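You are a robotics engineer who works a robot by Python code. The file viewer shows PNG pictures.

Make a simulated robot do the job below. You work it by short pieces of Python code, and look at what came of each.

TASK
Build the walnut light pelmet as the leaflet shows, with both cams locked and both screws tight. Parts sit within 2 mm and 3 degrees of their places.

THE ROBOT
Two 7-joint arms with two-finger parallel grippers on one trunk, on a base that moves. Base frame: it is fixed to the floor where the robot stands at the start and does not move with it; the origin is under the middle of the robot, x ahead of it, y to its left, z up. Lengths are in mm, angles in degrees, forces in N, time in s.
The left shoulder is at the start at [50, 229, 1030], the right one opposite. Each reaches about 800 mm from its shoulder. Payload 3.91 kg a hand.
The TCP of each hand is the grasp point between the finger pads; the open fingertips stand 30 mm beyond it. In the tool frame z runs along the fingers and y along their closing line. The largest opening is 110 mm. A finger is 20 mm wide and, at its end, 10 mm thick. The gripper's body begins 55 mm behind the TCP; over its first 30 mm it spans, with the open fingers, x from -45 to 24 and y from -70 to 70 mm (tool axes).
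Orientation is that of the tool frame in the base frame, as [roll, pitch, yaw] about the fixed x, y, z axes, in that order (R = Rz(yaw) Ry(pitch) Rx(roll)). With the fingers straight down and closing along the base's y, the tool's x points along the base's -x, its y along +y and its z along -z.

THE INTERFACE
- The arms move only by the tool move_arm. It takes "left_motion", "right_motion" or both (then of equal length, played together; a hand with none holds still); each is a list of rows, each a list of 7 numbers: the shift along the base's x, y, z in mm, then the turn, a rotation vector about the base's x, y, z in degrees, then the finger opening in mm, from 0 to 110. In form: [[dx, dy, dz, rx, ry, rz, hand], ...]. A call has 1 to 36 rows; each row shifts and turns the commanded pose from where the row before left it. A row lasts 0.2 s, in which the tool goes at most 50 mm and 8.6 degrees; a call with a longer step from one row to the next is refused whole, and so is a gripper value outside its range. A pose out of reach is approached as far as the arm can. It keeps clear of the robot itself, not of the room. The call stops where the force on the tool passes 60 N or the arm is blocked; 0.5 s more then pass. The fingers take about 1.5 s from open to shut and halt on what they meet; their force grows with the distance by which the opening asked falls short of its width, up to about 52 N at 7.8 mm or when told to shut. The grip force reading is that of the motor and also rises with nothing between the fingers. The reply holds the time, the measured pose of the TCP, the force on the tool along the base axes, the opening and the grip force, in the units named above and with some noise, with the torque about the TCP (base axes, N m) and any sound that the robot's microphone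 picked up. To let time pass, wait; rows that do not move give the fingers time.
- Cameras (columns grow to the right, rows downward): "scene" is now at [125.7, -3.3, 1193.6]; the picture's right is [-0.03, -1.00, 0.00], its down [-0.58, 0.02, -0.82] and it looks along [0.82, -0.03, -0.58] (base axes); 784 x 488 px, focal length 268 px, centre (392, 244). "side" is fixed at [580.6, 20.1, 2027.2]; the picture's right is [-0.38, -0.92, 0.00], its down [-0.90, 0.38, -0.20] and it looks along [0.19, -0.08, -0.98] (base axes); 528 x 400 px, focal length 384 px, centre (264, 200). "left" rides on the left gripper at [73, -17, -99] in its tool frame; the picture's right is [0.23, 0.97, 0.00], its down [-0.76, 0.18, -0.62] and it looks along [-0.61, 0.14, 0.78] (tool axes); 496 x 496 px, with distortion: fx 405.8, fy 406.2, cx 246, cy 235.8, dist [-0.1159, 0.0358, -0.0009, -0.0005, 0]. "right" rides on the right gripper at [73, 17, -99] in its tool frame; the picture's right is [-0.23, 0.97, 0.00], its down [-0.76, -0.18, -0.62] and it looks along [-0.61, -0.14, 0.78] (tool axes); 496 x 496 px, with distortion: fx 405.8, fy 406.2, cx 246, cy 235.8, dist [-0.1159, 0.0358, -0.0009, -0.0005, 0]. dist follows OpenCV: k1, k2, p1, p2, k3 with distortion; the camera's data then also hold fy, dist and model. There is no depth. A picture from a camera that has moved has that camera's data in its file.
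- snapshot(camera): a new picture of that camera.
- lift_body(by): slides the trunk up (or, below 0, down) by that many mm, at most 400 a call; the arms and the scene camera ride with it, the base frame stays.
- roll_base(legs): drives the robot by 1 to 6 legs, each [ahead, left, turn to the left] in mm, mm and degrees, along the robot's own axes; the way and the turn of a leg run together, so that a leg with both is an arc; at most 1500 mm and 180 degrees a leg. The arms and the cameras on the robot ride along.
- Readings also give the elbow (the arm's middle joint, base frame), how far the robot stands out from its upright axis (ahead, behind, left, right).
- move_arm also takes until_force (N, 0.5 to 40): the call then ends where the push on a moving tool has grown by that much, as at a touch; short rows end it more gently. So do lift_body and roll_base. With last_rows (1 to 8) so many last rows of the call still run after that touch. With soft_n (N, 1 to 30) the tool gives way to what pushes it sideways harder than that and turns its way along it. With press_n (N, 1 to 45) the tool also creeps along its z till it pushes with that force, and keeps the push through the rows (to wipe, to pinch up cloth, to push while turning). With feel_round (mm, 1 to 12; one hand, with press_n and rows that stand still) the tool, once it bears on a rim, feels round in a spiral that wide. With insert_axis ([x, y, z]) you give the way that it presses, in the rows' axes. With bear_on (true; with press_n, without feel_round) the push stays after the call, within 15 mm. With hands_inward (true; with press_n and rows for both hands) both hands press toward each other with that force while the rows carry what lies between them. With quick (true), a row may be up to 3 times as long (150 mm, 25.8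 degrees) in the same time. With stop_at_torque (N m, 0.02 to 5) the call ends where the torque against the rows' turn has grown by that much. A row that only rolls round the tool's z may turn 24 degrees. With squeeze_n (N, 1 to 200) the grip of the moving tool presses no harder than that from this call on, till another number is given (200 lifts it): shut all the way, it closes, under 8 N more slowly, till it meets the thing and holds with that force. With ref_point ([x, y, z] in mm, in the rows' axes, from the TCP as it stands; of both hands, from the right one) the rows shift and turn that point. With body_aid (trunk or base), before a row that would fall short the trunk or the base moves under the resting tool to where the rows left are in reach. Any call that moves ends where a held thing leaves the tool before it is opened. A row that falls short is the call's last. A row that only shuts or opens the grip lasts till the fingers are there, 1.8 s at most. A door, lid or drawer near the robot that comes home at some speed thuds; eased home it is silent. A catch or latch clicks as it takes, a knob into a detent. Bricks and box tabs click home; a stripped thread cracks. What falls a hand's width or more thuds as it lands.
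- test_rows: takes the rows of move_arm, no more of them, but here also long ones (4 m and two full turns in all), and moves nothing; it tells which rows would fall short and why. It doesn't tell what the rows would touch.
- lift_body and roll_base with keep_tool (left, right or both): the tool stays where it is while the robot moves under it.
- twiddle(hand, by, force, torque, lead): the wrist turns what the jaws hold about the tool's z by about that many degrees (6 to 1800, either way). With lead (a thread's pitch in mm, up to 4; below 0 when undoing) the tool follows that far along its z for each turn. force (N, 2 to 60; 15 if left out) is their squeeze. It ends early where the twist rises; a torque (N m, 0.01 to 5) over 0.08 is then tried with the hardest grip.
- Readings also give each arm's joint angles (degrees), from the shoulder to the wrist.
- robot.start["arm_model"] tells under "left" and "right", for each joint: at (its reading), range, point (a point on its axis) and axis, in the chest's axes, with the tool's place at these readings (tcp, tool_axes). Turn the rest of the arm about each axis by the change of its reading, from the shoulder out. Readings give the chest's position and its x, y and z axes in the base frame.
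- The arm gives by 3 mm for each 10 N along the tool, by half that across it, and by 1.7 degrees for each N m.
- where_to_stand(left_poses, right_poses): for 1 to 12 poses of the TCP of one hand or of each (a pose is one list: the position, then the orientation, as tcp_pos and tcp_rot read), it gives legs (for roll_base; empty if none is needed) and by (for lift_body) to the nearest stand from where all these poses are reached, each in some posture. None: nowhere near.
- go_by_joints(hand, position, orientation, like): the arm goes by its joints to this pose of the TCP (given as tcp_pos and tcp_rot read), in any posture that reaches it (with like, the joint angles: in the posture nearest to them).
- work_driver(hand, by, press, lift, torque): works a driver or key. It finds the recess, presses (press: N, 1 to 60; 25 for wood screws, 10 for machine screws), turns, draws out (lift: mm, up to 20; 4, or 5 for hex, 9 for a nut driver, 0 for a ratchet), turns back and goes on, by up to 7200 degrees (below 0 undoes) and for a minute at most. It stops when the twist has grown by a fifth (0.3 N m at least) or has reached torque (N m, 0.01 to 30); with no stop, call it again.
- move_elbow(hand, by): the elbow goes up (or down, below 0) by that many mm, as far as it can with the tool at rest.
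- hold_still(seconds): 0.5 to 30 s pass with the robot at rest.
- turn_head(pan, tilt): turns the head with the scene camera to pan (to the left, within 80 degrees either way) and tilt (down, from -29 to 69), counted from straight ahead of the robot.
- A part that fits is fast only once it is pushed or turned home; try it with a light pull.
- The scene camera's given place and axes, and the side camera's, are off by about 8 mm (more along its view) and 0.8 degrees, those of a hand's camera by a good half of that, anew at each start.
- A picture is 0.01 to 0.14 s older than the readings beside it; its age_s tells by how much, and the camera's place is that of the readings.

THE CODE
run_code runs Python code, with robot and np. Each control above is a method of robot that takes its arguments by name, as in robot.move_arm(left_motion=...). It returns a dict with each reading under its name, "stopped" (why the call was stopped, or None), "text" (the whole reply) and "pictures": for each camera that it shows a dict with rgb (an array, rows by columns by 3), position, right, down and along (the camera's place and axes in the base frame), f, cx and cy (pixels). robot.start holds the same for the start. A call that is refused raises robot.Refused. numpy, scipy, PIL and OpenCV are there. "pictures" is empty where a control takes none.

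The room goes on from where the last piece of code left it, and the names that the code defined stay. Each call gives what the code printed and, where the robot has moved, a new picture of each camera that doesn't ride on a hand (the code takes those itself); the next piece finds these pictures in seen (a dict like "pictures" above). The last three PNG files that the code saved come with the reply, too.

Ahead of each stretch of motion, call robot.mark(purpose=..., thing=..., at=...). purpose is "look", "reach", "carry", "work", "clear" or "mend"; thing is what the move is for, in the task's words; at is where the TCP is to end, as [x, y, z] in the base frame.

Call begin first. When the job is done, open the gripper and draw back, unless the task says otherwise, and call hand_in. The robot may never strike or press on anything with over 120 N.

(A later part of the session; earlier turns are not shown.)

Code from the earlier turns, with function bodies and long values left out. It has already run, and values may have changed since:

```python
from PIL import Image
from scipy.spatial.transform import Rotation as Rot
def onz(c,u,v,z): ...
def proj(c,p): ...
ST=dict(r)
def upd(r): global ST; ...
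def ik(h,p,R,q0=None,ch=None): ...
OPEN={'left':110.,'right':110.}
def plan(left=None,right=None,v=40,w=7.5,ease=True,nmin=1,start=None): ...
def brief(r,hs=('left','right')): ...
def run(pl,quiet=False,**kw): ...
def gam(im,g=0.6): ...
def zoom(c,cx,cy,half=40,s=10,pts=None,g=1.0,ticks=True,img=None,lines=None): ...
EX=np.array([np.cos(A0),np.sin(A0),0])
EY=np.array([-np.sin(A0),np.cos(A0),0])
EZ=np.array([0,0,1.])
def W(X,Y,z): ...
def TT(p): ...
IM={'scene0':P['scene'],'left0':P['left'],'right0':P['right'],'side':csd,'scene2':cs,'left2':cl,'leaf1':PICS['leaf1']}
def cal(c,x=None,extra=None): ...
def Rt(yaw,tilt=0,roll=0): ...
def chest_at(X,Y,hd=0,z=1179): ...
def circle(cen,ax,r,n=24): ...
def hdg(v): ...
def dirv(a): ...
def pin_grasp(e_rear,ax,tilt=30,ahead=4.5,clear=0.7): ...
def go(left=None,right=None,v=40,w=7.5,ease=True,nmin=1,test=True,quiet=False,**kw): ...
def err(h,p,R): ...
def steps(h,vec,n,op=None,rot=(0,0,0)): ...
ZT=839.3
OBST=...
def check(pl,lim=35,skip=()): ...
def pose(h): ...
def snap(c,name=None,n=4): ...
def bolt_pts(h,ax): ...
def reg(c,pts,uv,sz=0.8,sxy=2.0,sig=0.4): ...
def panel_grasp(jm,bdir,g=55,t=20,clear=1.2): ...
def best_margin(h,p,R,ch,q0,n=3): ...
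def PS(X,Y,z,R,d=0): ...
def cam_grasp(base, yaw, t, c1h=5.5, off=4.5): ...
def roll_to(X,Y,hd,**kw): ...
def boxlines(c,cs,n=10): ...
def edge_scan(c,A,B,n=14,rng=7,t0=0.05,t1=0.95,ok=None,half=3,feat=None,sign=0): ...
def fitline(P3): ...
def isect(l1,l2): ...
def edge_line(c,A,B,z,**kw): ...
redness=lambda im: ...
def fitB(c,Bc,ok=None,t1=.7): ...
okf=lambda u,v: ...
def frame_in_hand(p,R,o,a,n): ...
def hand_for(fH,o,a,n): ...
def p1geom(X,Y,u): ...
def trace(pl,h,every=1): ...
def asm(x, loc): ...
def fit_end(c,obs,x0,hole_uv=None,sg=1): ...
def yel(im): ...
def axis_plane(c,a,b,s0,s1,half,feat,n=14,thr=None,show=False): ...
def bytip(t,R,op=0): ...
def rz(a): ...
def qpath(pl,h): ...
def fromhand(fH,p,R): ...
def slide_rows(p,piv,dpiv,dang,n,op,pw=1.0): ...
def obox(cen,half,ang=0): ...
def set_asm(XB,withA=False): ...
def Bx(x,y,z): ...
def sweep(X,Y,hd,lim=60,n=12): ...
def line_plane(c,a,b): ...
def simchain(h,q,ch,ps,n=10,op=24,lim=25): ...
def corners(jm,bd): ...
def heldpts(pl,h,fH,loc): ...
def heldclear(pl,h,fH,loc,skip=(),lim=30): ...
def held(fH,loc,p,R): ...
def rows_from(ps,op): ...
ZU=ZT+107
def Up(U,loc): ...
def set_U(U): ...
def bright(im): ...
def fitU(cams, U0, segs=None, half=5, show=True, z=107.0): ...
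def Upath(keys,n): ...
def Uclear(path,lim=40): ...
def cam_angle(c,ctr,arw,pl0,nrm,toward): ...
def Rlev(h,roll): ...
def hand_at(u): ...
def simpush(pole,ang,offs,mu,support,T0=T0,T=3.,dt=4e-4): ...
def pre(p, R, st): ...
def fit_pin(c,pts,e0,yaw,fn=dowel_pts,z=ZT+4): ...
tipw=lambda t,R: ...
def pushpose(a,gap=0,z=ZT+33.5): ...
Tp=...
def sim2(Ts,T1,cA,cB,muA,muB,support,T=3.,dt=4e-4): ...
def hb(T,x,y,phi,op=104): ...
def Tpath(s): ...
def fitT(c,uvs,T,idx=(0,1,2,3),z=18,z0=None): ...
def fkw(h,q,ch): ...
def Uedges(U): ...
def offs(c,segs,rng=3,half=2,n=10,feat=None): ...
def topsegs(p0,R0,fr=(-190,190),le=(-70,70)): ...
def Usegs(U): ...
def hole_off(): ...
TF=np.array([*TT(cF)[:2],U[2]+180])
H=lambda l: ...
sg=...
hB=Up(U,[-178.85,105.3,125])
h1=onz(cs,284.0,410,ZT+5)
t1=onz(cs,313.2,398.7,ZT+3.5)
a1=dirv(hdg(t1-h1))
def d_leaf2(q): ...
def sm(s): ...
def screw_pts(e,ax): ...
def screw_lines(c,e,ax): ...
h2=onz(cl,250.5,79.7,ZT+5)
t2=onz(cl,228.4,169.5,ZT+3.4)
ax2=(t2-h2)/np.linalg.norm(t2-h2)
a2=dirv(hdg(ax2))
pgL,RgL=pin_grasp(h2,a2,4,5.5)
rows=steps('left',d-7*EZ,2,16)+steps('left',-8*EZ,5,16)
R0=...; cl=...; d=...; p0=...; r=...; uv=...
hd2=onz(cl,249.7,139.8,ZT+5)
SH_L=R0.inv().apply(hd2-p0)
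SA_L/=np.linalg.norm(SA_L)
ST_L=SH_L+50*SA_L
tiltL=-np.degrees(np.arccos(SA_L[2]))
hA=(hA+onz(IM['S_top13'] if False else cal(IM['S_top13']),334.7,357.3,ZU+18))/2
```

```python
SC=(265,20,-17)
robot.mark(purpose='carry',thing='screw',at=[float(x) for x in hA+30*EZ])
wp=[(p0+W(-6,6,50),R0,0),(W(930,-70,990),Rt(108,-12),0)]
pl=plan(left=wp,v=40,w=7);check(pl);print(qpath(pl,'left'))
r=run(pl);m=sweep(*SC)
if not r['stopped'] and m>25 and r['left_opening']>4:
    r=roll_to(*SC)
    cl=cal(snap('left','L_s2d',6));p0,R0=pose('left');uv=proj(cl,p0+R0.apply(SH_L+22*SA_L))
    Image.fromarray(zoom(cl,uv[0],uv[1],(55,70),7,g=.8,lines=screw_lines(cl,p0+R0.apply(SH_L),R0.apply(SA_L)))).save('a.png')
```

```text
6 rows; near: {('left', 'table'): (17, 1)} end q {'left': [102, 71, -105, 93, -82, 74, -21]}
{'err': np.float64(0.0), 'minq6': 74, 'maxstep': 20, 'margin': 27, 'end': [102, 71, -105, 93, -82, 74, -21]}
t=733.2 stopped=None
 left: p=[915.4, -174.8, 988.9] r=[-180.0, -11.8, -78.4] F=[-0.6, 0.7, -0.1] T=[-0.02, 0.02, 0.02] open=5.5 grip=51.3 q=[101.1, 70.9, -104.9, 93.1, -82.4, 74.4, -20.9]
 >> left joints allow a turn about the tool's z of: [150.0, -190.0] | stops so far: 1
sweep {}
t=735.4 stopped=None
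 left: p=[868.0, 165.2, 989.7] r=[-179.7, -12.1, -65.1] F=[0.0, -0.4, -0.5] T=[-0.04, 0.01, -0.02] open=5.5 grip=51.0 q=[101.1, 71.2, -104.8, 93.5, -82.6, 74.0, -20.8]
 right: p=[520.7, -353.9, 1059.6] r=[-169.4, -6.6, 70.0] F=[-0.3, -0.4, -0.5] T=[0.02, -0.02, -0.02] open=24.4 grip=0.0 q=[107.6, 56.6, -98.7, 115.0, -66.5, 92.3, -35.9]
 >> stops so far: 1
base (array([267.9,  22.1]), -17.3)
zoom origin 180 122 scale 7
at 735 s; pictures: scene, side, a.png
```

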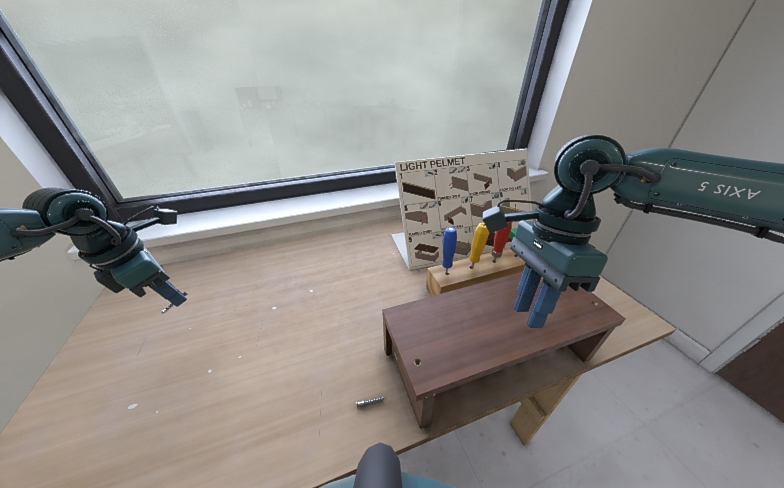

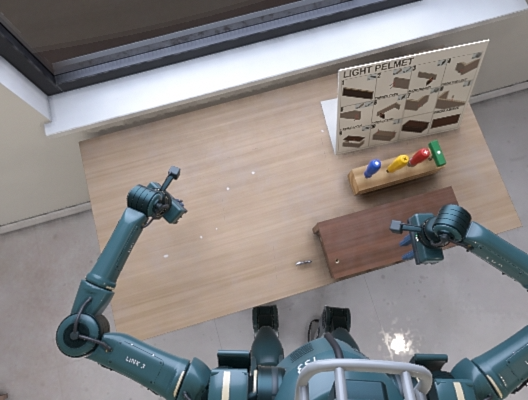

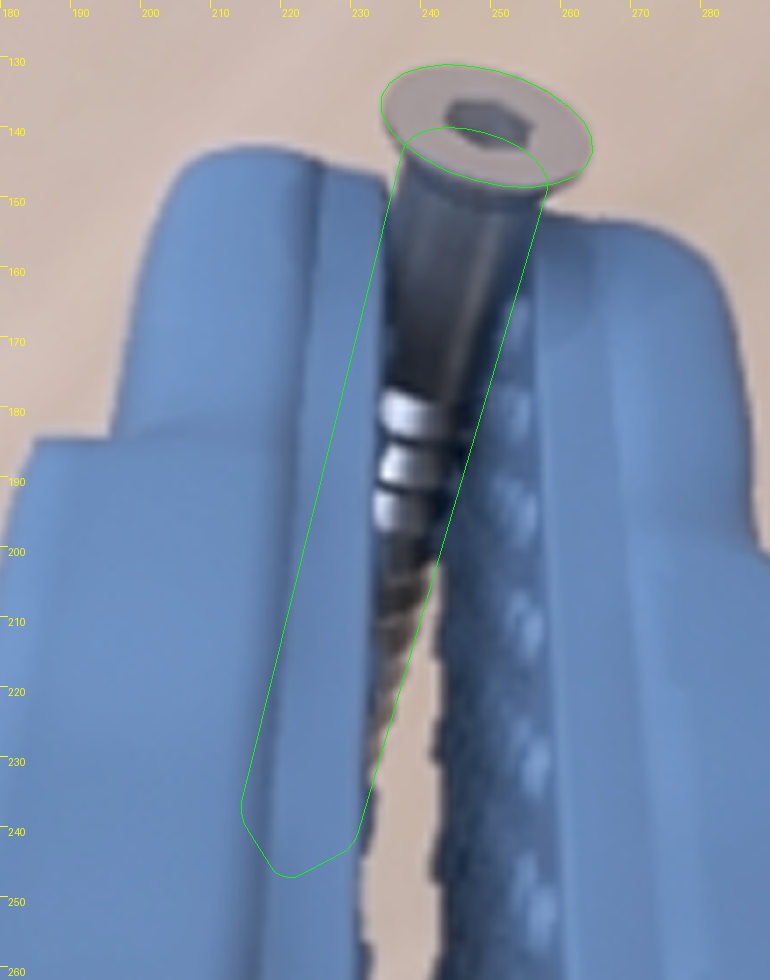

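```python
cs=cal(snap('scene','S_c0',8));sd=cal(snap('side','T_c0',8))
print('scene');offs(cs,sg,rng=2.5)
pgR,RgR=pin_grasp(h1,a1,8,5.5);p0,R0=pose('right')
wpR=[(W(590,-110,1040),Rt(-96,6),24),(pgR+110*EZ+8*EY,RgR,22),(pgR+30*EZ,RgR,22)]
wpL=[(W(840,170,1020),Rt(85,-45),0)]
pl=plan(left=wpL,right=wpR,v=42,w=7);check(pl,50);print(qpath(pl,'left'),qpath(pl,'right'));tt=robot.test_rows(**pl)['text'];print(tt)
```

```text
scene
   front L -0.23 +- 0.15
   front R 2.23 +- 4.1
   back L -0.53 +- 0.13
   back R -1.25 +- 0.26
   right F 3.93 +- 3.49
   right B -0.24 +- 2.25
   left F 2.11 +- 1.31
   left B 0.76 +- 0.07
11 rows; near: {('right', 'table'): (31, 11), ('right', 'screw1'): (21, 11), ('right', 'front'): (30, 11), ('right', 'A'): (40, 11), ('right', 'top'): (25, 11)} end q {'left': [89, 68, -94, 85, -47, 67, -72], 'right': [95, 0, -111, 101, -89, 76, -1]}
{'err': np.float64(0.0), 'minq6': 65, 'maxstep': 6, 'margin': 41, 'end': [89, 68, -94, 85, -47, 67, -72]} {'err': np.float64(0.0), 'minq6': 76, 'maxstep': 9, 'margin': 23, 'end': [95, 0, -111, 101, -89, 76, -1]}
every row is in reach
at 735 s; pictures: scene, side
```

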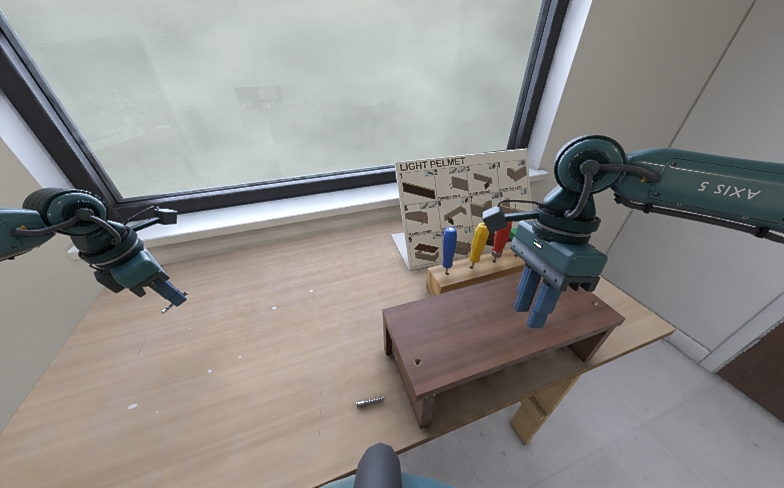

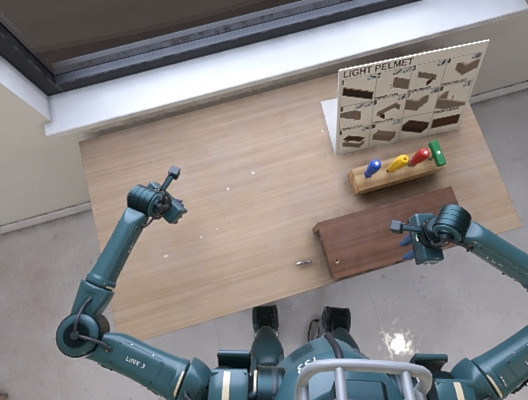

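```python
pgR,RgR=pin_grasp(h1,a1,14,6.0)
wpR=[(W(590,-110,1040),Rt(-96,9),24),(pgR+110*EZ+8*EY,RgR,22),(pgR+22*EZ,RgR,22)]
pl=plan(left=wpL,right=wpR,v=42,w=7);check(pl,50);print(qpath(pl,'right'));tt=robot.test_rows(**pl)['text'];print(tt)
if 'short' not in tt:
    robot.mark(purpose='reach',thing='screw',at=[float(x) for x in pgR])
    r=run(pl);err('right',pgR+22*EZ,RgR)
    cr=cal(snap('right','R_s1a',6));ax1=(t1-h1)/np.linalg.norm(t1-h1);uv=proj(cr,h1+22*ax1)
    Image.fromarray(zoom(cr,uv[0],uv[1],(55,70),7,g=.8,lines=screw_lines(cr,h1,ax1))).save('a.png')
    Image.fromarray(cr['rgb']).save('b.png')
```

```text
12 rows; near: {('right', 'table'): (23, 12), ('right', 'screw1'): (13, 12), ('right', 'front'): (37, 12), ('right', 'A'): (47, 12), ('right', 'top'): (28, 7)} end q {'left': [89, 68, -94, 85, -47, 66, -72], 'right': [95, -5, -113, 97, -87, 80, -1]}
{'err': np.float64(0.0), 'minq6': 80, 'maxstep': 9, 'margin': 18, 'end': [95, -5, -113, 97, -87, 80, -1]}
every row is in reach
t=738.7 stopped=None
 left: p=[853.3, 74.3, 1020.3] r=[180.0, -45.1, -101.3] F=[-0.3, -0.5, 0.4] T=[0.0, -0.03, -0.01] open=5.5 grip=51.6 q=[88.7, 68.0, -92.8, 85.0, -47.9, 66.8, -71.4]
 right: p=[595.7, -99.3, 895.5] r=[179.7, 14.2, 77.3] F=[-0.4, 0.5, -0.4] T=[-0.01, 0.01, -0.05] open=22.3 grip=0.0 q=[95.1, -5.4, -113.1, 96.3, -87.7, 80.2, -0.4]
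 >> left joints allow a turn about the tool's z of: [100.0, -260.0] | right joints allow a turn about the tool's z of: [170.0, -170.0] | stops so far: 1
right err T [1.16, 1.49, 1.26] rot [-0.22, -0.21, 0.27]
zoom origin 188 77 scale 7
at 739 s; pictures: scene, side, a.png, b.png
```

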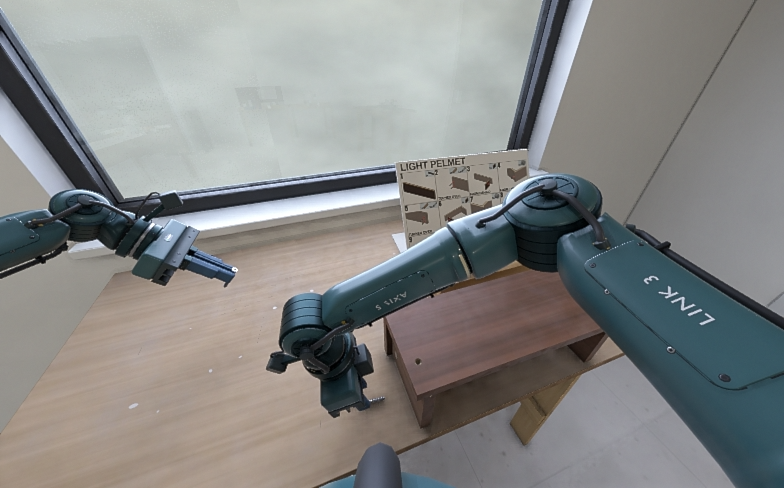

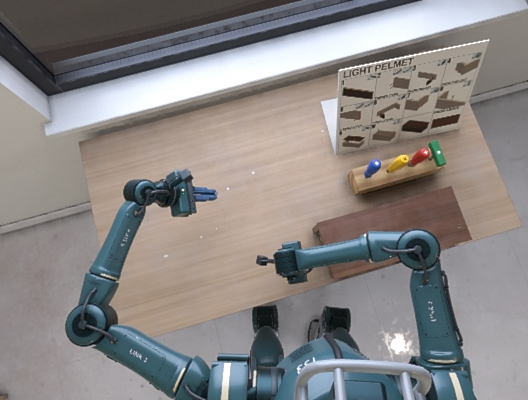

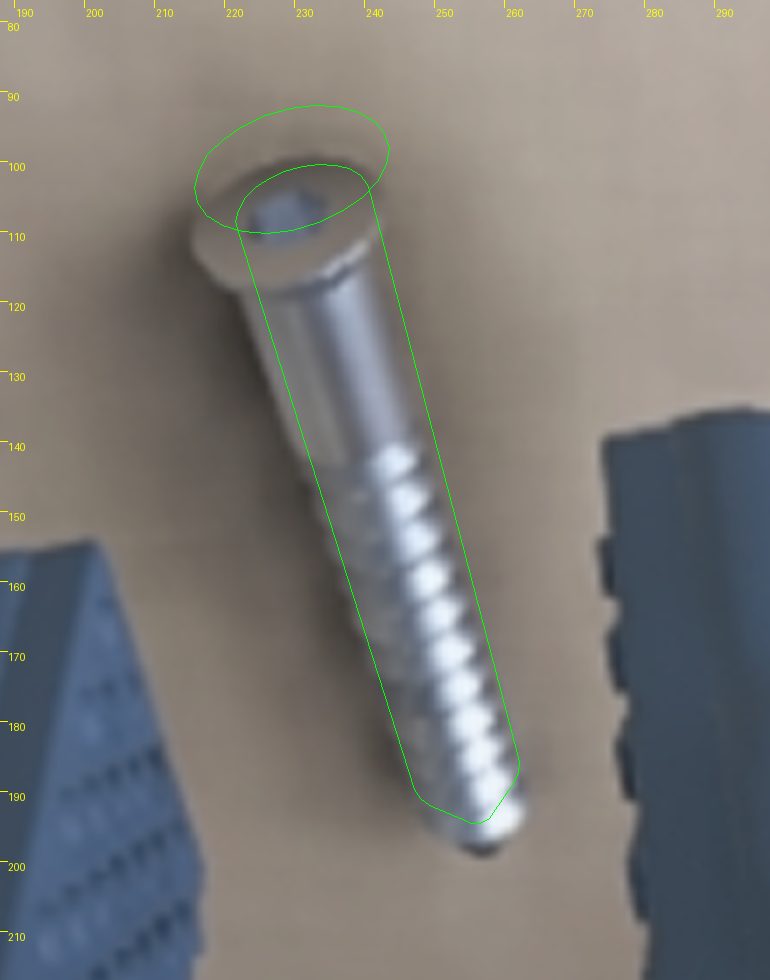

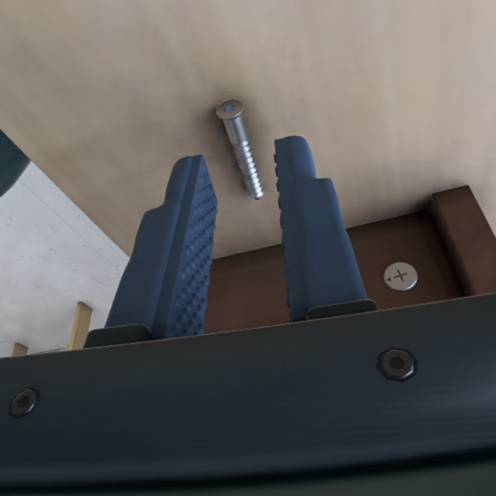

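```python
h1=onz(cr,229,108.2,ZT+5);t1=onz(cr,256.8,198,ZT+3.4);ax1=(t1-h1)/np.linalg.norm(t1-h1);a1=dirv(hdg(ax1));print(TT(h1),TT(t1),np.linalg.norm(t1-h1),hdg(a1))
pgR,RgR=pin_grasp(h1,a1,14,6.0);p0,R0=pose('right');d=pgR-p0;dz=d[2];d[2]=0;rv=(RgR*R0.inv()).as_rotvec(degrees=True)
r=upd(robot.move_arm(right_motion=steps('right',d+(dz+7)*EZ,3,18,rv)));OPEN['right']=18;err('right',pgR+7*EZ,RgR)
p0,R0=pose('right');d=pgR-p0;d[2]=0
r=upd(robot.move_arm(right_motion=steps('right',d*.6-3*EZ,1,18)+steps('right',-9*EZ,5,18),until_force=3));brief(r,['right']);p0,R0=pose('right');print(TT(p0),TT(pgR),'ahead err',(p0-pgR)@a1)
cr=cal(snap('right','R_s1b',6));uv=proj(cr,h1+22*ax1)
Image.fromarray(zoom(cr,uv[0],uv[1],(55,70),7,g=.8,lines=screw_lines(cr,h1,ax1))).save('a.png')
```

```text
[601.5 -26.6 844.3] [596.4 -76.9 842.7] 50.57608866728163 -95.78235754112485
right err T [-0.22, 0.35, -0.53] rot [0.02, 0.23, -0.49]
t=741.4 stopped=stopped in row 6 (right hand): the force on the tool changed by as much as was asked; the commanded pose now lies on the row's line, as far along as the tool got
 right: p=[593.3, -102.9, 872.2] r=[-179.8, 14.1, 77.2] F=[0.0, 0.0, -0.3] T=[-0.03, 0.03, 0.01] open=18.8 grip=0.0 q=[92.7, -5.3, -115.3, 95.7, -89.6, 78.4, -0.4]
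 >> right joints allow a turn about the tool's z of: [170.0, -170.0] | stops so far: 1 | stopped in row 6 (right hand): the force on the tool changed by as much as was asked; the commanded pose now lies on the row's line, as far along as the tool got
[600.6 -35.2 871.8] [600.6 -35.  871.5] ahead err 0.18232138013267685
zoom origin 193 115 scale 7
at 741 s; pictures: scene, side, a.png
```

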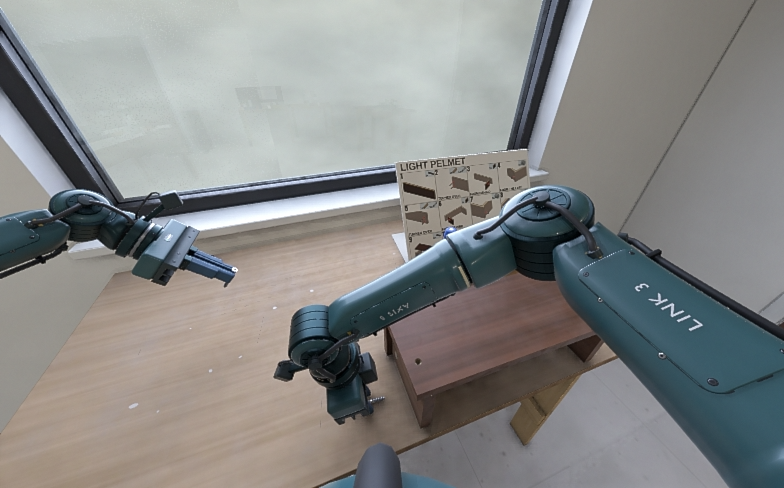

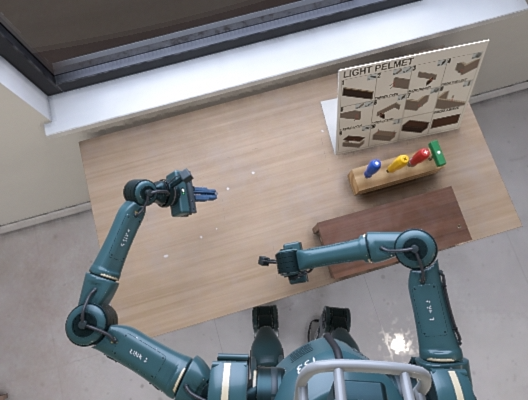

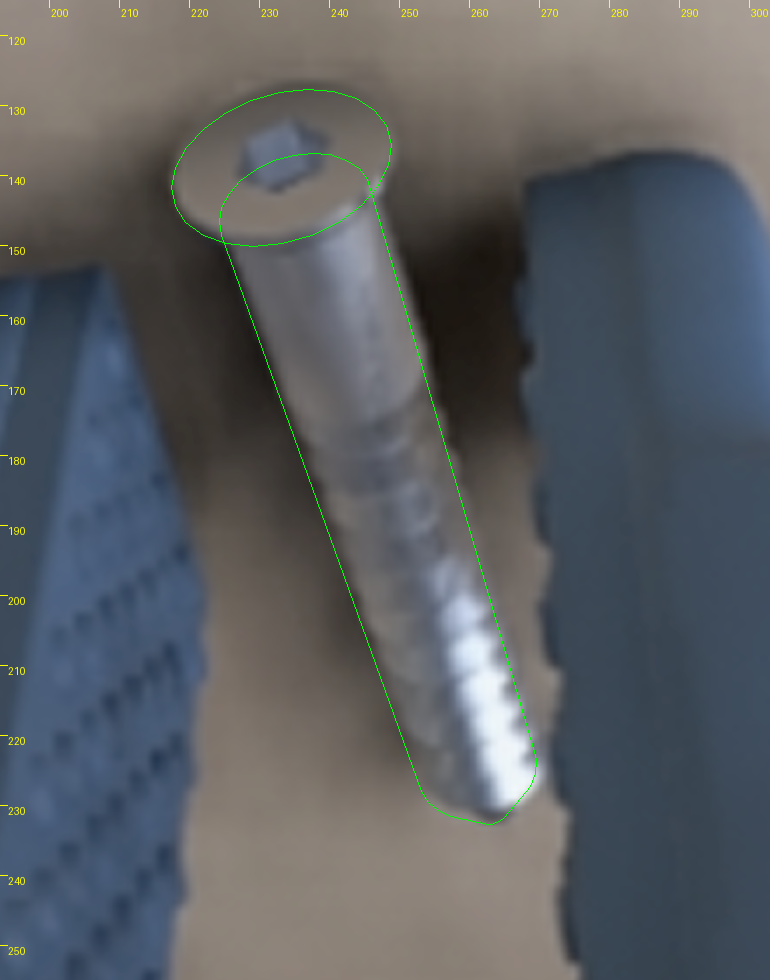

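```python
r=upd(robot.move_arm(right_motion=steps('right',[0,0,0],2,0),squeeze_n=40));OPEN['right']=0;brief(r,['right'])
p0,R0=pose('right');cr=cal(snap('right','R_s1c',6));uv=proj(cr,h1+22*ax1)
Image.fromarray(zoom(cr,uv[0],uv[1],(55,70),7,g=.8,lines=screw_lines(cr,h1,ax1))).save('a.png')
SH_R=R0.inv().apply(h1-p0);SA_R=R0.inv().apply(ax1);print(SH_R,SA_R);SH_R[1]=0;SA_R[1]=0;SA_R/=np.linalg.norm(SA_R);ST_R=SH_R+50*SA_R;tiltR=-np.degrees(np.arccos(SA_R[2]));print(ST_R,tiltR)
OBST.pop('screw1',None)
ywR=-140;RiR=Rt(ywR,tiltR);piR=hB+3*EZ-RiR.apply(ST_R);plookR=piR+dirv(ywR)*35+15*EZ
ywL=63;RiL=Rt(ywL,tiltL);piL=hA+3*EZ-RiL.apply(ST_L);plookL=piL+dirv(ywL)*35+15*EZ
wpR=[(p0+W(0,12,60),R0,0),(W(590,-50,1030),Rt(-98,4),0),(W(570,-300,1055),Rt(-118,-32),0),(plookR+W(-15,-5,25),Rt(-137,-68),0),(plookR,RiR,0)]
pl0,Rl0=pose('left')
wpL=[(pl0+W(-10,-5,0),Rt(78,-58),0),(W(760,80,1030),Rt(68,-75),0),(plookL,RiL,0)]
pl=plan(left=wpL,right=wpR,v=42,w=7);check(pl,60);print(qpath(pl,'left'),qpath(pl,'right'));tt=robot.test_rows(**pl)['text'];print(tt)
heldclear(pl,'right',(np.zeros(3),Rot.identity()),np.array([ST_R,SH_R+35*SA_R]));heldclear(pl,'left',(np.zeros(3),Rot.identity()),np.array([ST_L,SH_L+35*SA_L]))
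```

```text
t=742.7 stopped=None
 right: p=[592.0, -103.4, 872.9] r=[-179.8, 14.1, 77.2] F=[-0.2, 0.5, -0.5] T=[0.01, 0.0, 0.01] open=5.6 grip=43.2 q=[92.8, -5.1, -115.3, 96.0, -89.7, 78.4, -0.4]
 >> right joints allow a turn about the tool's z of: [170.0, -170.0] | stops so far: 1
zoom origin 195 114 scale 7
[15.3  0.5 25.1] [-1.   0.   0.3]
[-32.8   0.   38.7] -74.16564232170853
19 rows; near: {('left', 'top'): (42, 19), ('right', 'table'): (14, 1), ('right', 'front'): (35, 1), ('right', 'A'): (46, 1), ('right', 'top'): (34, 1)} end q {'left': [65, 51, -88, 114, -19, 35, -97], 'right': [95, 97, -113, 89, -9, 62, -102]}
{'err': np.float64(0.0), 'minq6': 35, 'maxstep': 4, 'margin': 30, 'end': [65, 51, -88, 114, -19, 35, -97]} {'err': np.float64(0.0), 'minq6': 61, 'maxstep': 12, 'margin': 18, 'end': [95, 97, -113, 89, -9, 62, -102]}
every row is in reach
held {'table': (16, 1), 'top': (18, 19)}
held {'top': (21, 19)}
at 743 s; pictures: scene, side, a.png
```

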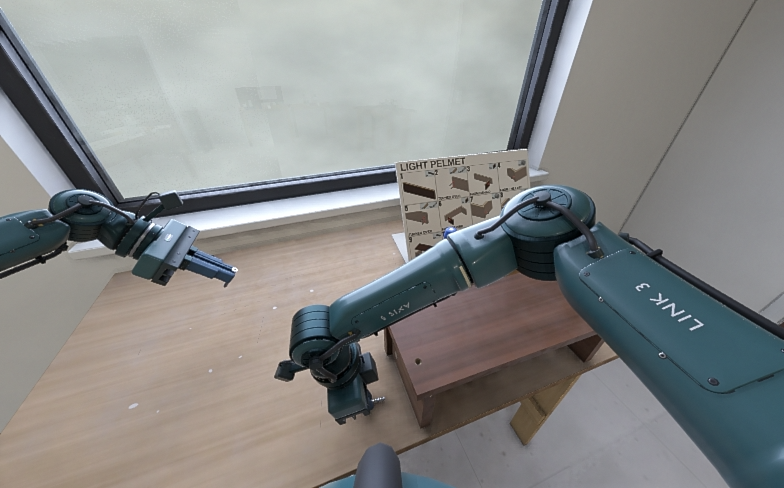

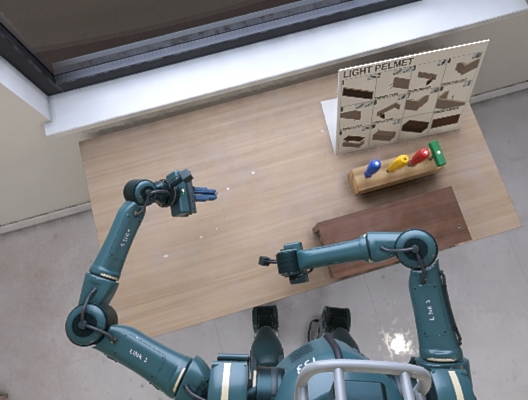

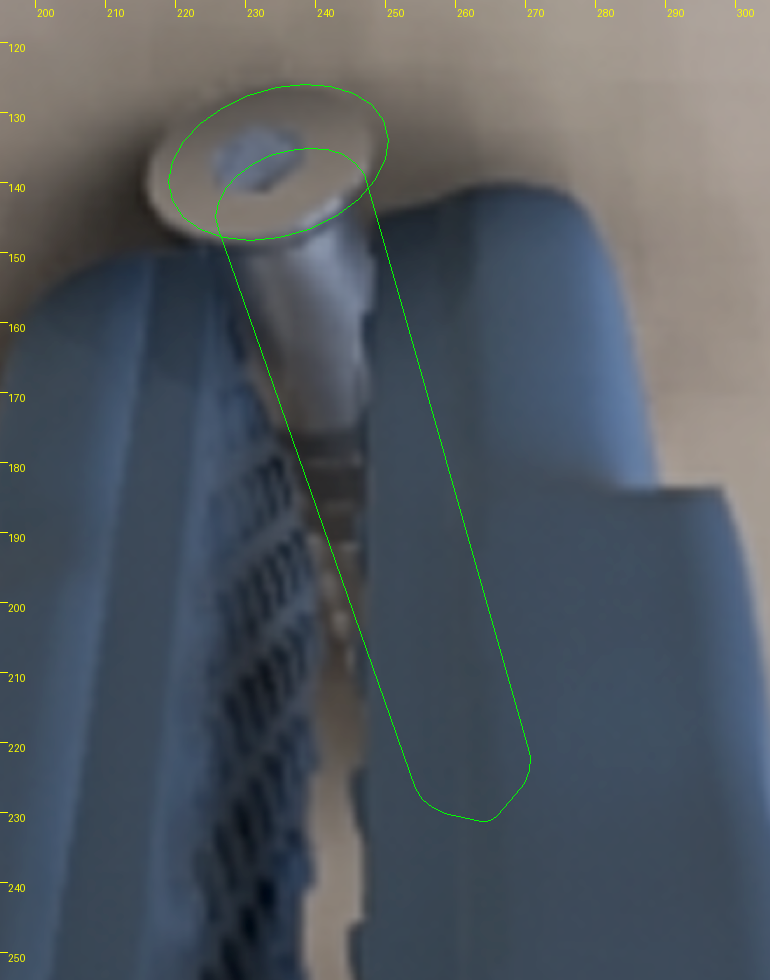

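```python
SH_R[1]=-0.4;ST_R=SH_R+50*SA_R
robot.mark(purpose='carry',thing='screw',at=[float(x) for x in piR])
r=run(pl);err('left',plookL,RiL);err('right',plookR,RiR)
cl=cal(snap('left','L_hA',6));cr=cal(snap('right','R_hB',6));cs=cal(snap('scene','S_c1',8))
pL,RL=pose('left');pR,RR=pose('right')
uv=proj(cl,hA);print(uv);Image.fromarray(zoom(cl,uv[0],uv[1],(60,60),8,g=.8,lines=[proj(cl,circle(hA,EZ,5.2))]+screw_lines(cl,pL+RL.apply(SH_L),RL.apply(SA_L)))).save('a.png')
uv=proj(cr,hB);print(uv);Image.fromarray(zoom(cr,uv[0],uv[1],(60,60),8,g=.8,lines=[proj(cr,circle(hB,EZ,5.2))]+screw_lines(cr,pR+RR.apply(SH_R),RR.apply(SA_R)))).save('b.png')
Image.fromarray(gam(np.hstack([cl['rgb'],cr['rgb']]),.8)).resize((1488,744),Image.BICUBIC).save('c.png')
```

```text
t=747.0 stopped=None
 left: p=[591.6, -137.8, 1019.2] r=[179.3, -84.2, -122.9] F=[1.3, -0.3, -0.2] T=[0.0, 0.01, -0.01] open=5.5 grip=51.7 q=[64.6, 50.6, -87.2, 114.4, -19.6, 34.9, -96.6]
 right: p=[465.5, -581.1, 1022.8] r=[179.6, -74.2, 33.9] F=[-0.3, -1.1, 0.1] T=[-0.01, -0.04, -0.01] open=5.6 grip=43.4 q=[92.7, 96.6, -111.9, 88.2, -7.8, 62.1, -103.9]
 >> left joints allow a turn about the tool's z of: [110.0, -320.0] | right joints allow a turn about the tool's z of: [280.0, -70.0] | stops so far: 1
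left err T [-1.28, 0.85, 0.35] rot [-0.02, 0.13, -0.08]
right err T [0.47, -1.15, -1.9] rot [-0.06, -0.15, 0.03]
[215.5 219.5]
zoom origin 155 160 scale 8
[260.1 191.2]
zoom origin 200 131 scale 8
at 747 s; pictures: scene, side, a.png, b.png, c.png
```

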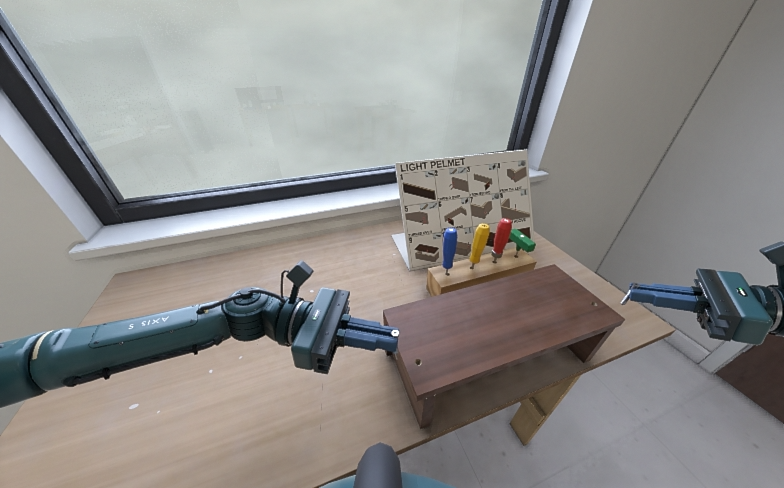

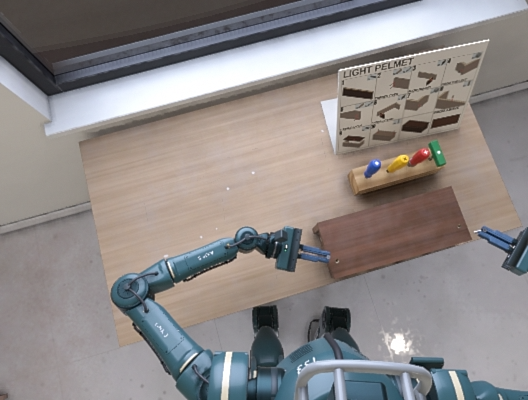

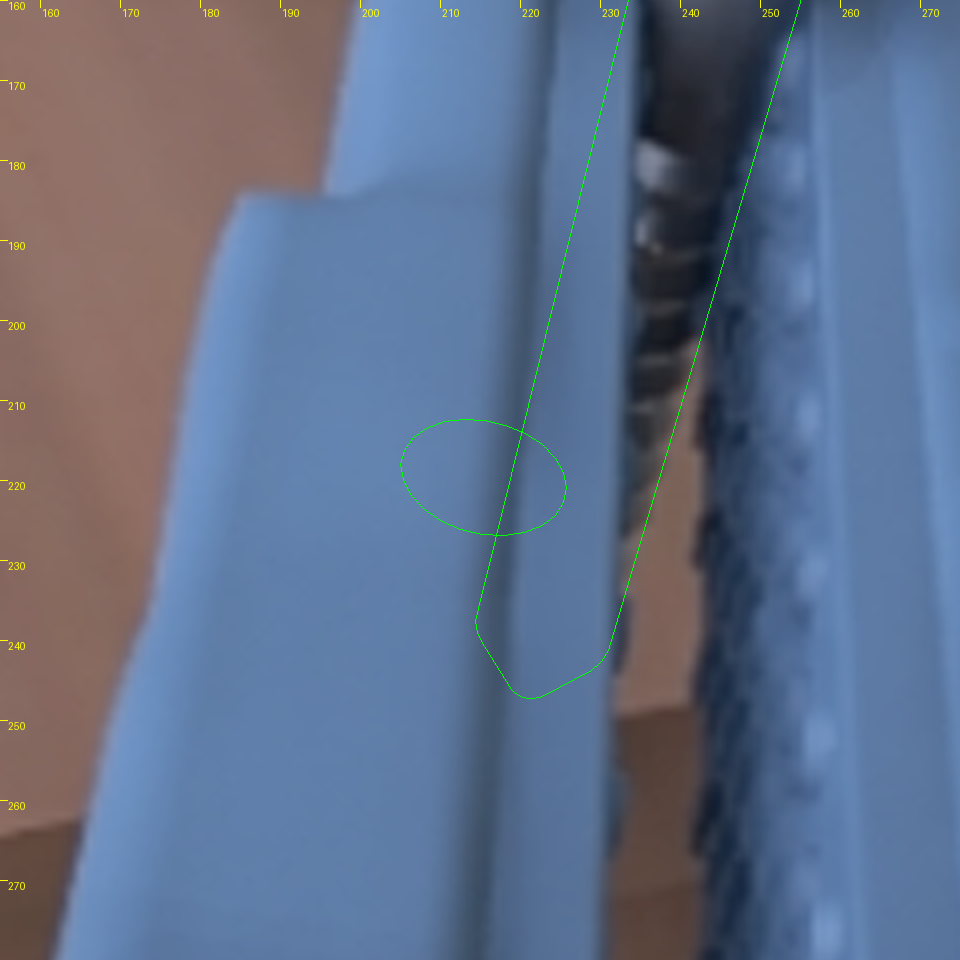

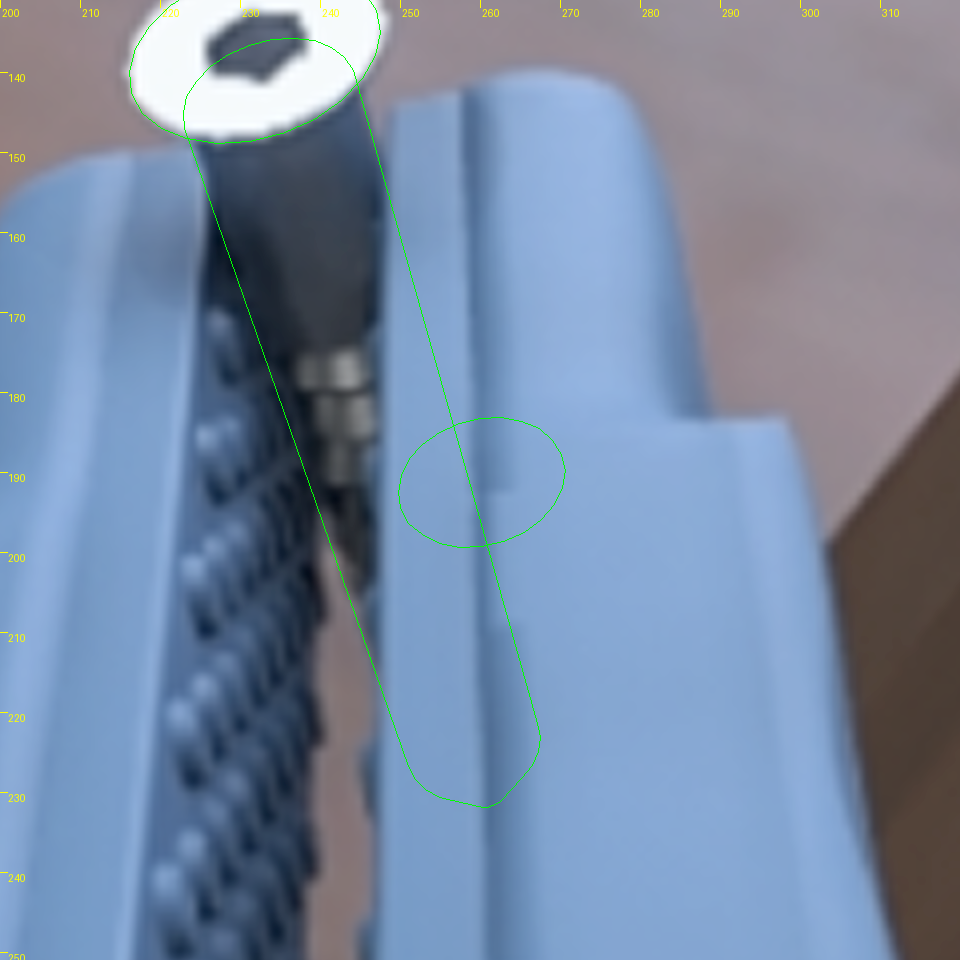

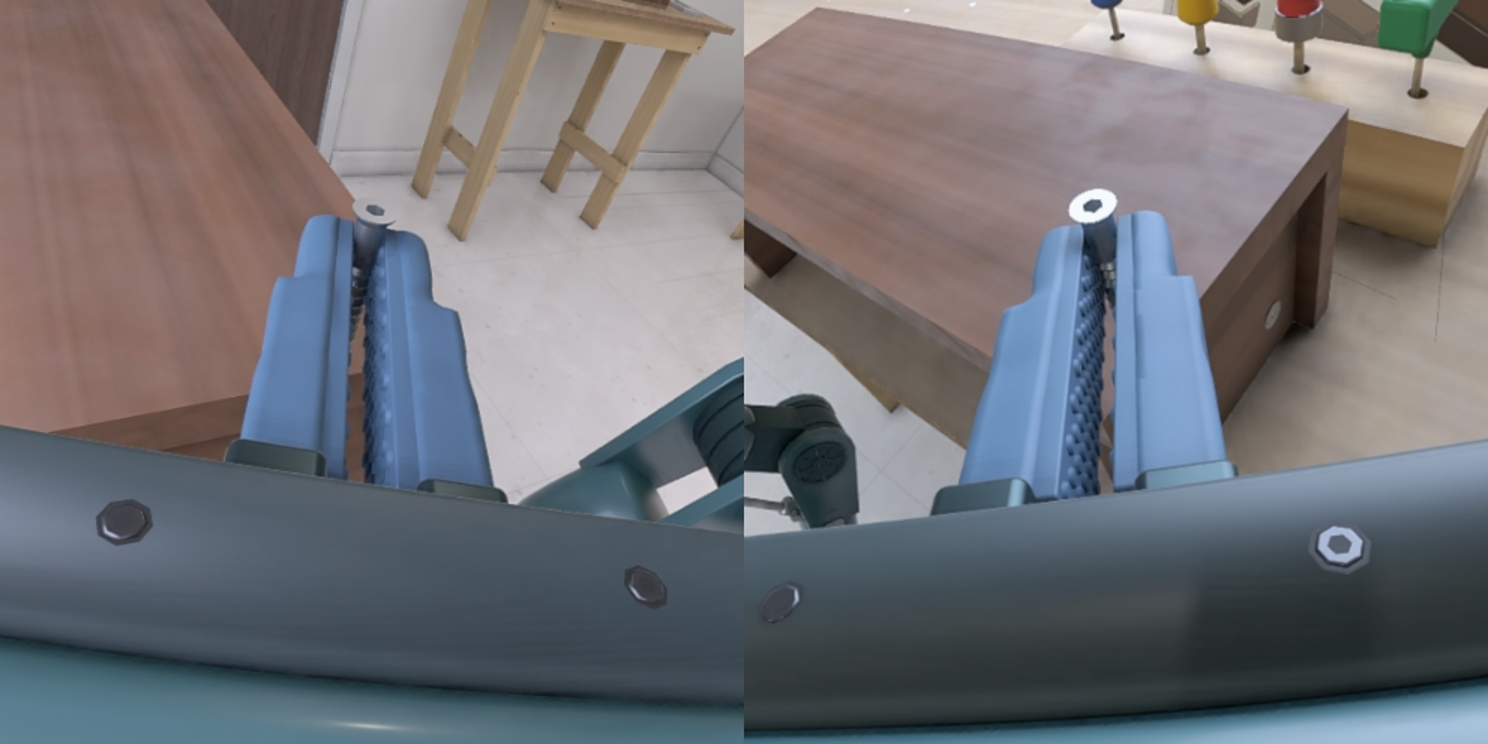

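```python
H=lambda l:Tp(TF,l,ZU);HL=199.8
segL=[('left end',H([-HL,-12,18]),H([-HL,20,18]),EY),('back',H([-140,-80,18]),H([20,-80,18]),EX)]
segR=[('right end',H([HL,-5,18]),H([HL,75,18]),EY),('back',H([60,-80,18]),H([165,-80,18]),EX),('front',H([-150,80,18]),H([190,80,18]),EX)]
print('L');oL=offs(cl,segL,rng=7,half=3);print('R');oR=offs(cr,segR,rng=7,half=3)
Image.fromarray(zoom(cl,150,170,(150,170),3.2,g=.8,lines=[proj(cl,np.linspace(s[1],s[2],12)) for s in segL])).save('a.png')
Image.fromarray(zoom(cr,220,150,(220,150),3,g=.8,lines=[proj(cr,np.linspace(s[1],s[2],12)) for s in segR])).save('b.png')
uv=proj(cs,hA);uv2=proj(cs,hB)
z1=zoom(cs,uv[0]-10,uv[1]-10,30,10,lines=[proj(cs,circle(hA,EZ,5.2))]+screw_lines(cs,pL+RL.apply(SH_L),RL.apply(SA_L)));z2=zoom(cs,uv2[0]+18,uv2[1]-3,30,10,lines=[proj(cs,circle(hB,EZ,5.2))]+screw_lines(cs,pR+RR.apply(SH_R),RR.apply(SA_R)))
Image.fromarray(np.hstack([z1,z2])).save('c.png')
```

```text
L
   left end -0.07 +- 0.66
   back -0.89 +- 1.46
R
   right end -0.62 +- 0.09
   back 0.06 +- 0.99
   front -1.2 +- 2.39
zoom origin 0 0 scale 3.2
zoom origin 0 0 scale 3
zoom origin 378 321 scale 10
zoom origin 581 270 scale 10
at 747 s; pictures: a.png, b.png, c.png
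```

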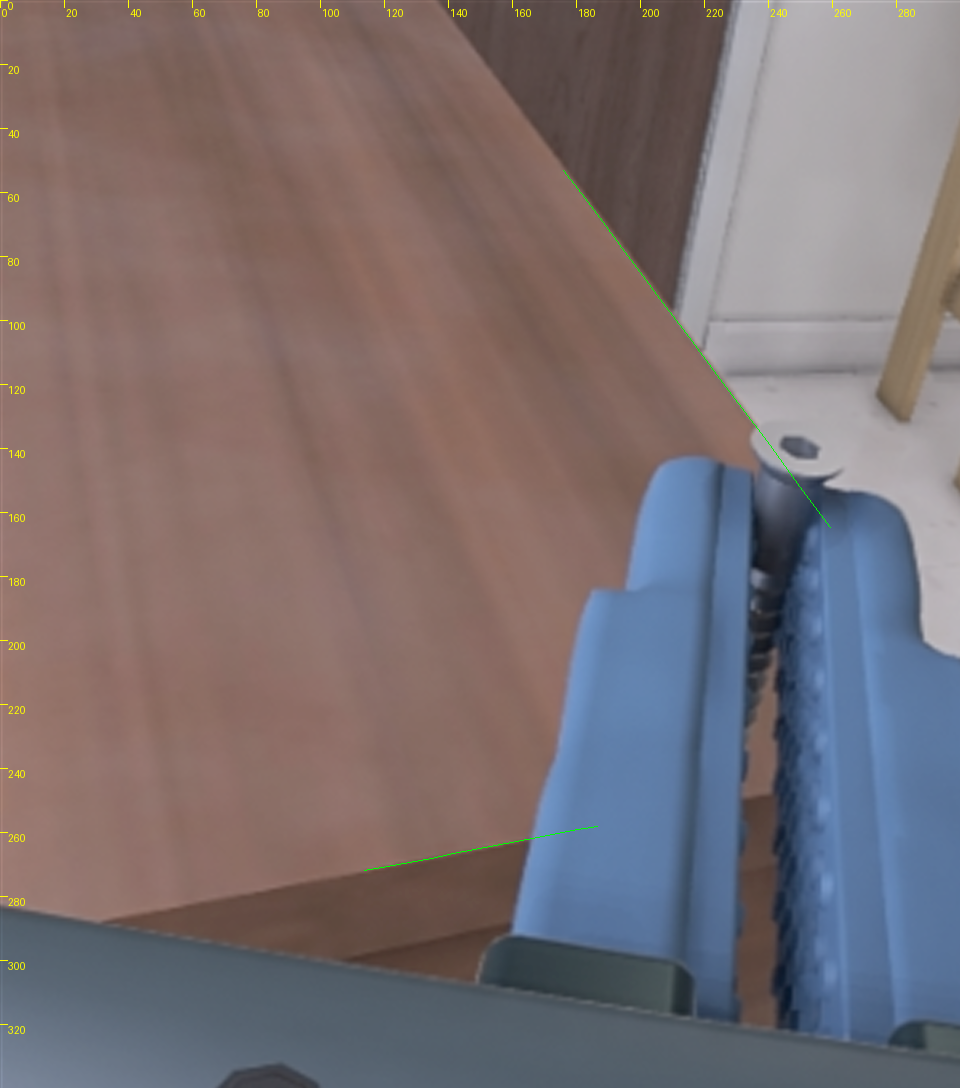

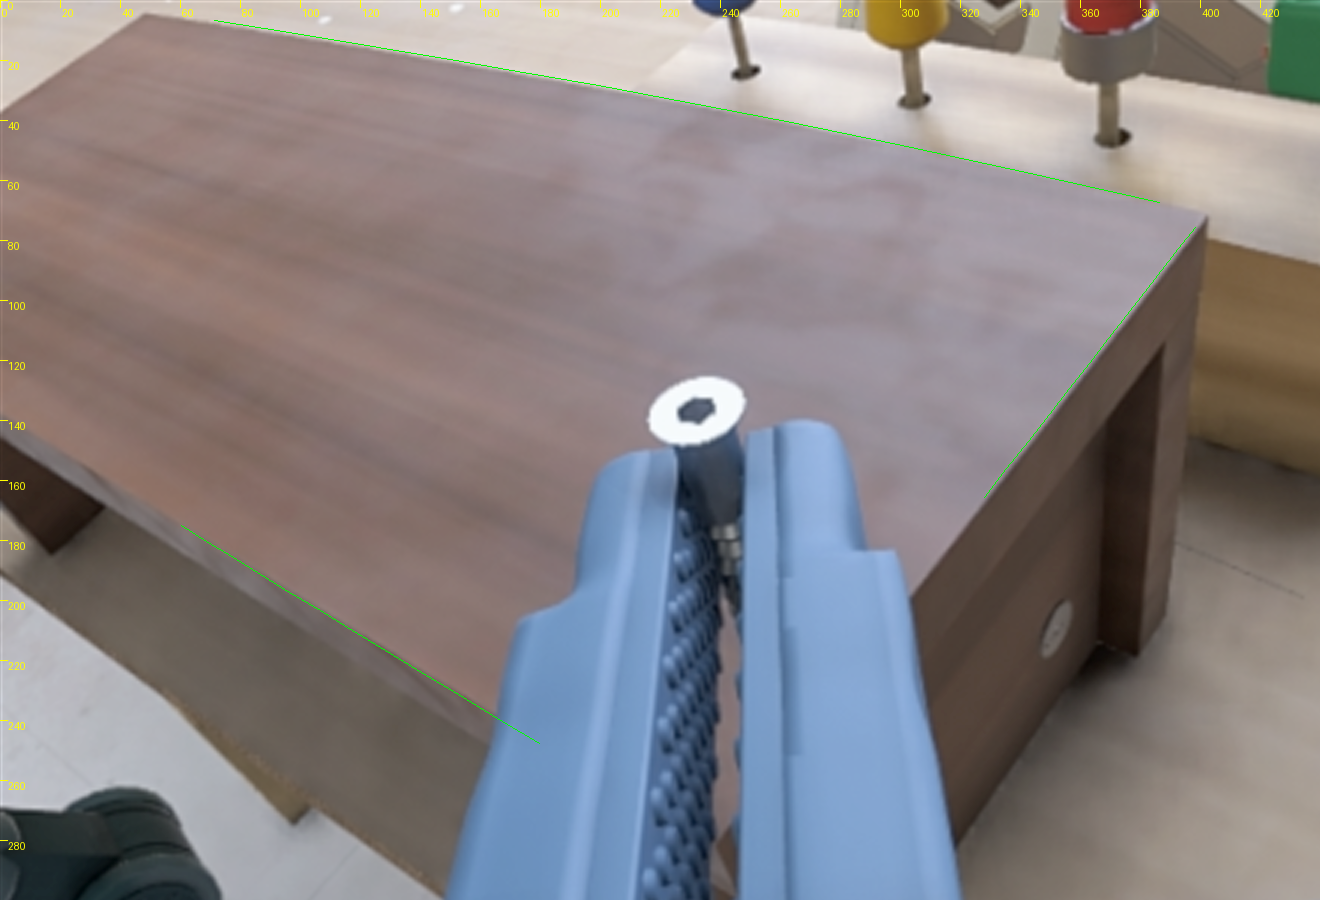

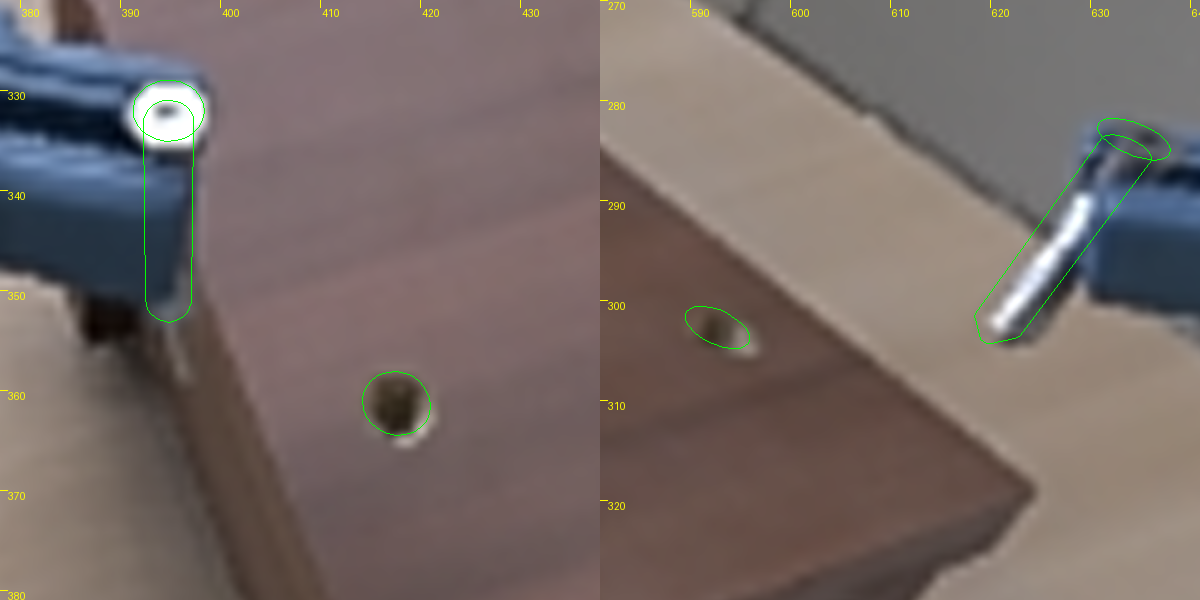

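```python
hA_L=H([-178.85,-34.7,18])+W(-0.8,-0.1,0);hB_R=H([178.85,-34.7,18])+W(0,-0.6,0);print(TT(hA_L),TT(hA),TT(hB_R),TT(hB))
piL=hA_L+3*EZ-RiL.apply(ST_L);piR=hB_R+3*EZ-RiR.apply(ST_R)
r=go(left=[(piL+8*EZ,RiL,0),(piL,RiL,0)],right=[(piR+8*EZ,RiR,0),(piR,RiR,0)],v=14,nmin=5)
def tips():
    pL,RL=pose('left');pR,RR=pose('right');a=TT(pL+RL.apply(ST_L)-hA_L);b=TT(pR+RR.apply(ST_R)-hB_R);print('tip-hole L',a.round(1),'R',b.round(1));return a,b
tips()
def scrview():
    cs=cal(snap('scene',None,8));pL,RL=pose('left');pR,RR=pose('right');uv=proj(cs,hA);uv2=proj(cs,hB)
    z1=zoom(cs,uv[0],uv[1]-10,22,14,g=.7);z2=zoom(cs,uv2[0]+6,uv2[1]-6,22,14,g=.7)
    Image.fromarray(np.hstack([z1,z2])).save('c.png')
scrview()
cl=cal(snap('left','L_hA2',6));cr=cal(snap('right','R_hB2',6))
segL=[('left end',H([-HL,5,18]),H([-HL,20,18]),EY),('back',H([-120,-80,18]),H([20,-80,18]),EX)];segR=[('right end',H([HL,10,18]),H([HL,75,18]),EY),('back',H([90,-80,18]),H([135,-80,18]),EX),('front',H([60,80,18]),H([190,80,18]),EX)]
print('L');oL=offs(cl,segL,rng=6,half=3);print('R');oR=offs(cr,segR,rng=6,half=3)
Image.fromarray(np.hstack([zoom(cl,248,248,248,1.5,g=.8,lines=[proj(cl,np.linspace(s[1],s[2],12)) for s in segL]),zoom(cr,248,248,248,1.5,g=.8,lines=[proj(cr,np.linspace(s[1],s[2],12)) for s in segR])])).save('a.png')
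```

```text
[ 576.8 -125.1  964.3] [ 577.8 -124.6  964.3] [ 576.4 -483.3  964.3] [ 576.8 -482.7  964.3]
t=748.4 stopped=None
 left: p=[572.7, -169.7, 1004.7] r=[179.3, -84.2, -122.9] F=[0.4, 0.2, -0.2] T=[0.0, 0.0, -0.01] open=5.5 grip=51.6 q=[63.0, 44.3, -88.4, 112.8, -22.0, 29.9, -96.3]
 right: p=[493.8, -560.8, 1008.8] r=[179.7, -74.1, 33.9] F=[-0.1, 0.1, -0.6] T=[0.05, 0.02, -0.02] open=5.6 grip=43.7 q=[91.0, 93.2, -113.0, 90.7, -5.2, 56.2, -106.2]
 >> left joints allow a turn about the tool's z of: [110.0, -330.0] | right joints allow a turn about the tool's z of: [280.0, -60.0] | stops so far: 1
tip-hole L [-0.5 -1.7  4.1] R [-0.6  0.5  2.3]
zoom origin 396 329 scale 14
zoom origin 577 275 scale 14
L
   left end 1.04 +- 1.3
   back -2.2 +- 1.04
R
   right end -0.45 +- 0.07
   back -2.32 +- 0.02
   front -1.01 +- 0.11
zoom origin 0 0 scale 1.5
zoom origin 0 0 scale 1.5
at 748 s; pictures: scene, side, c.png, a.png
```

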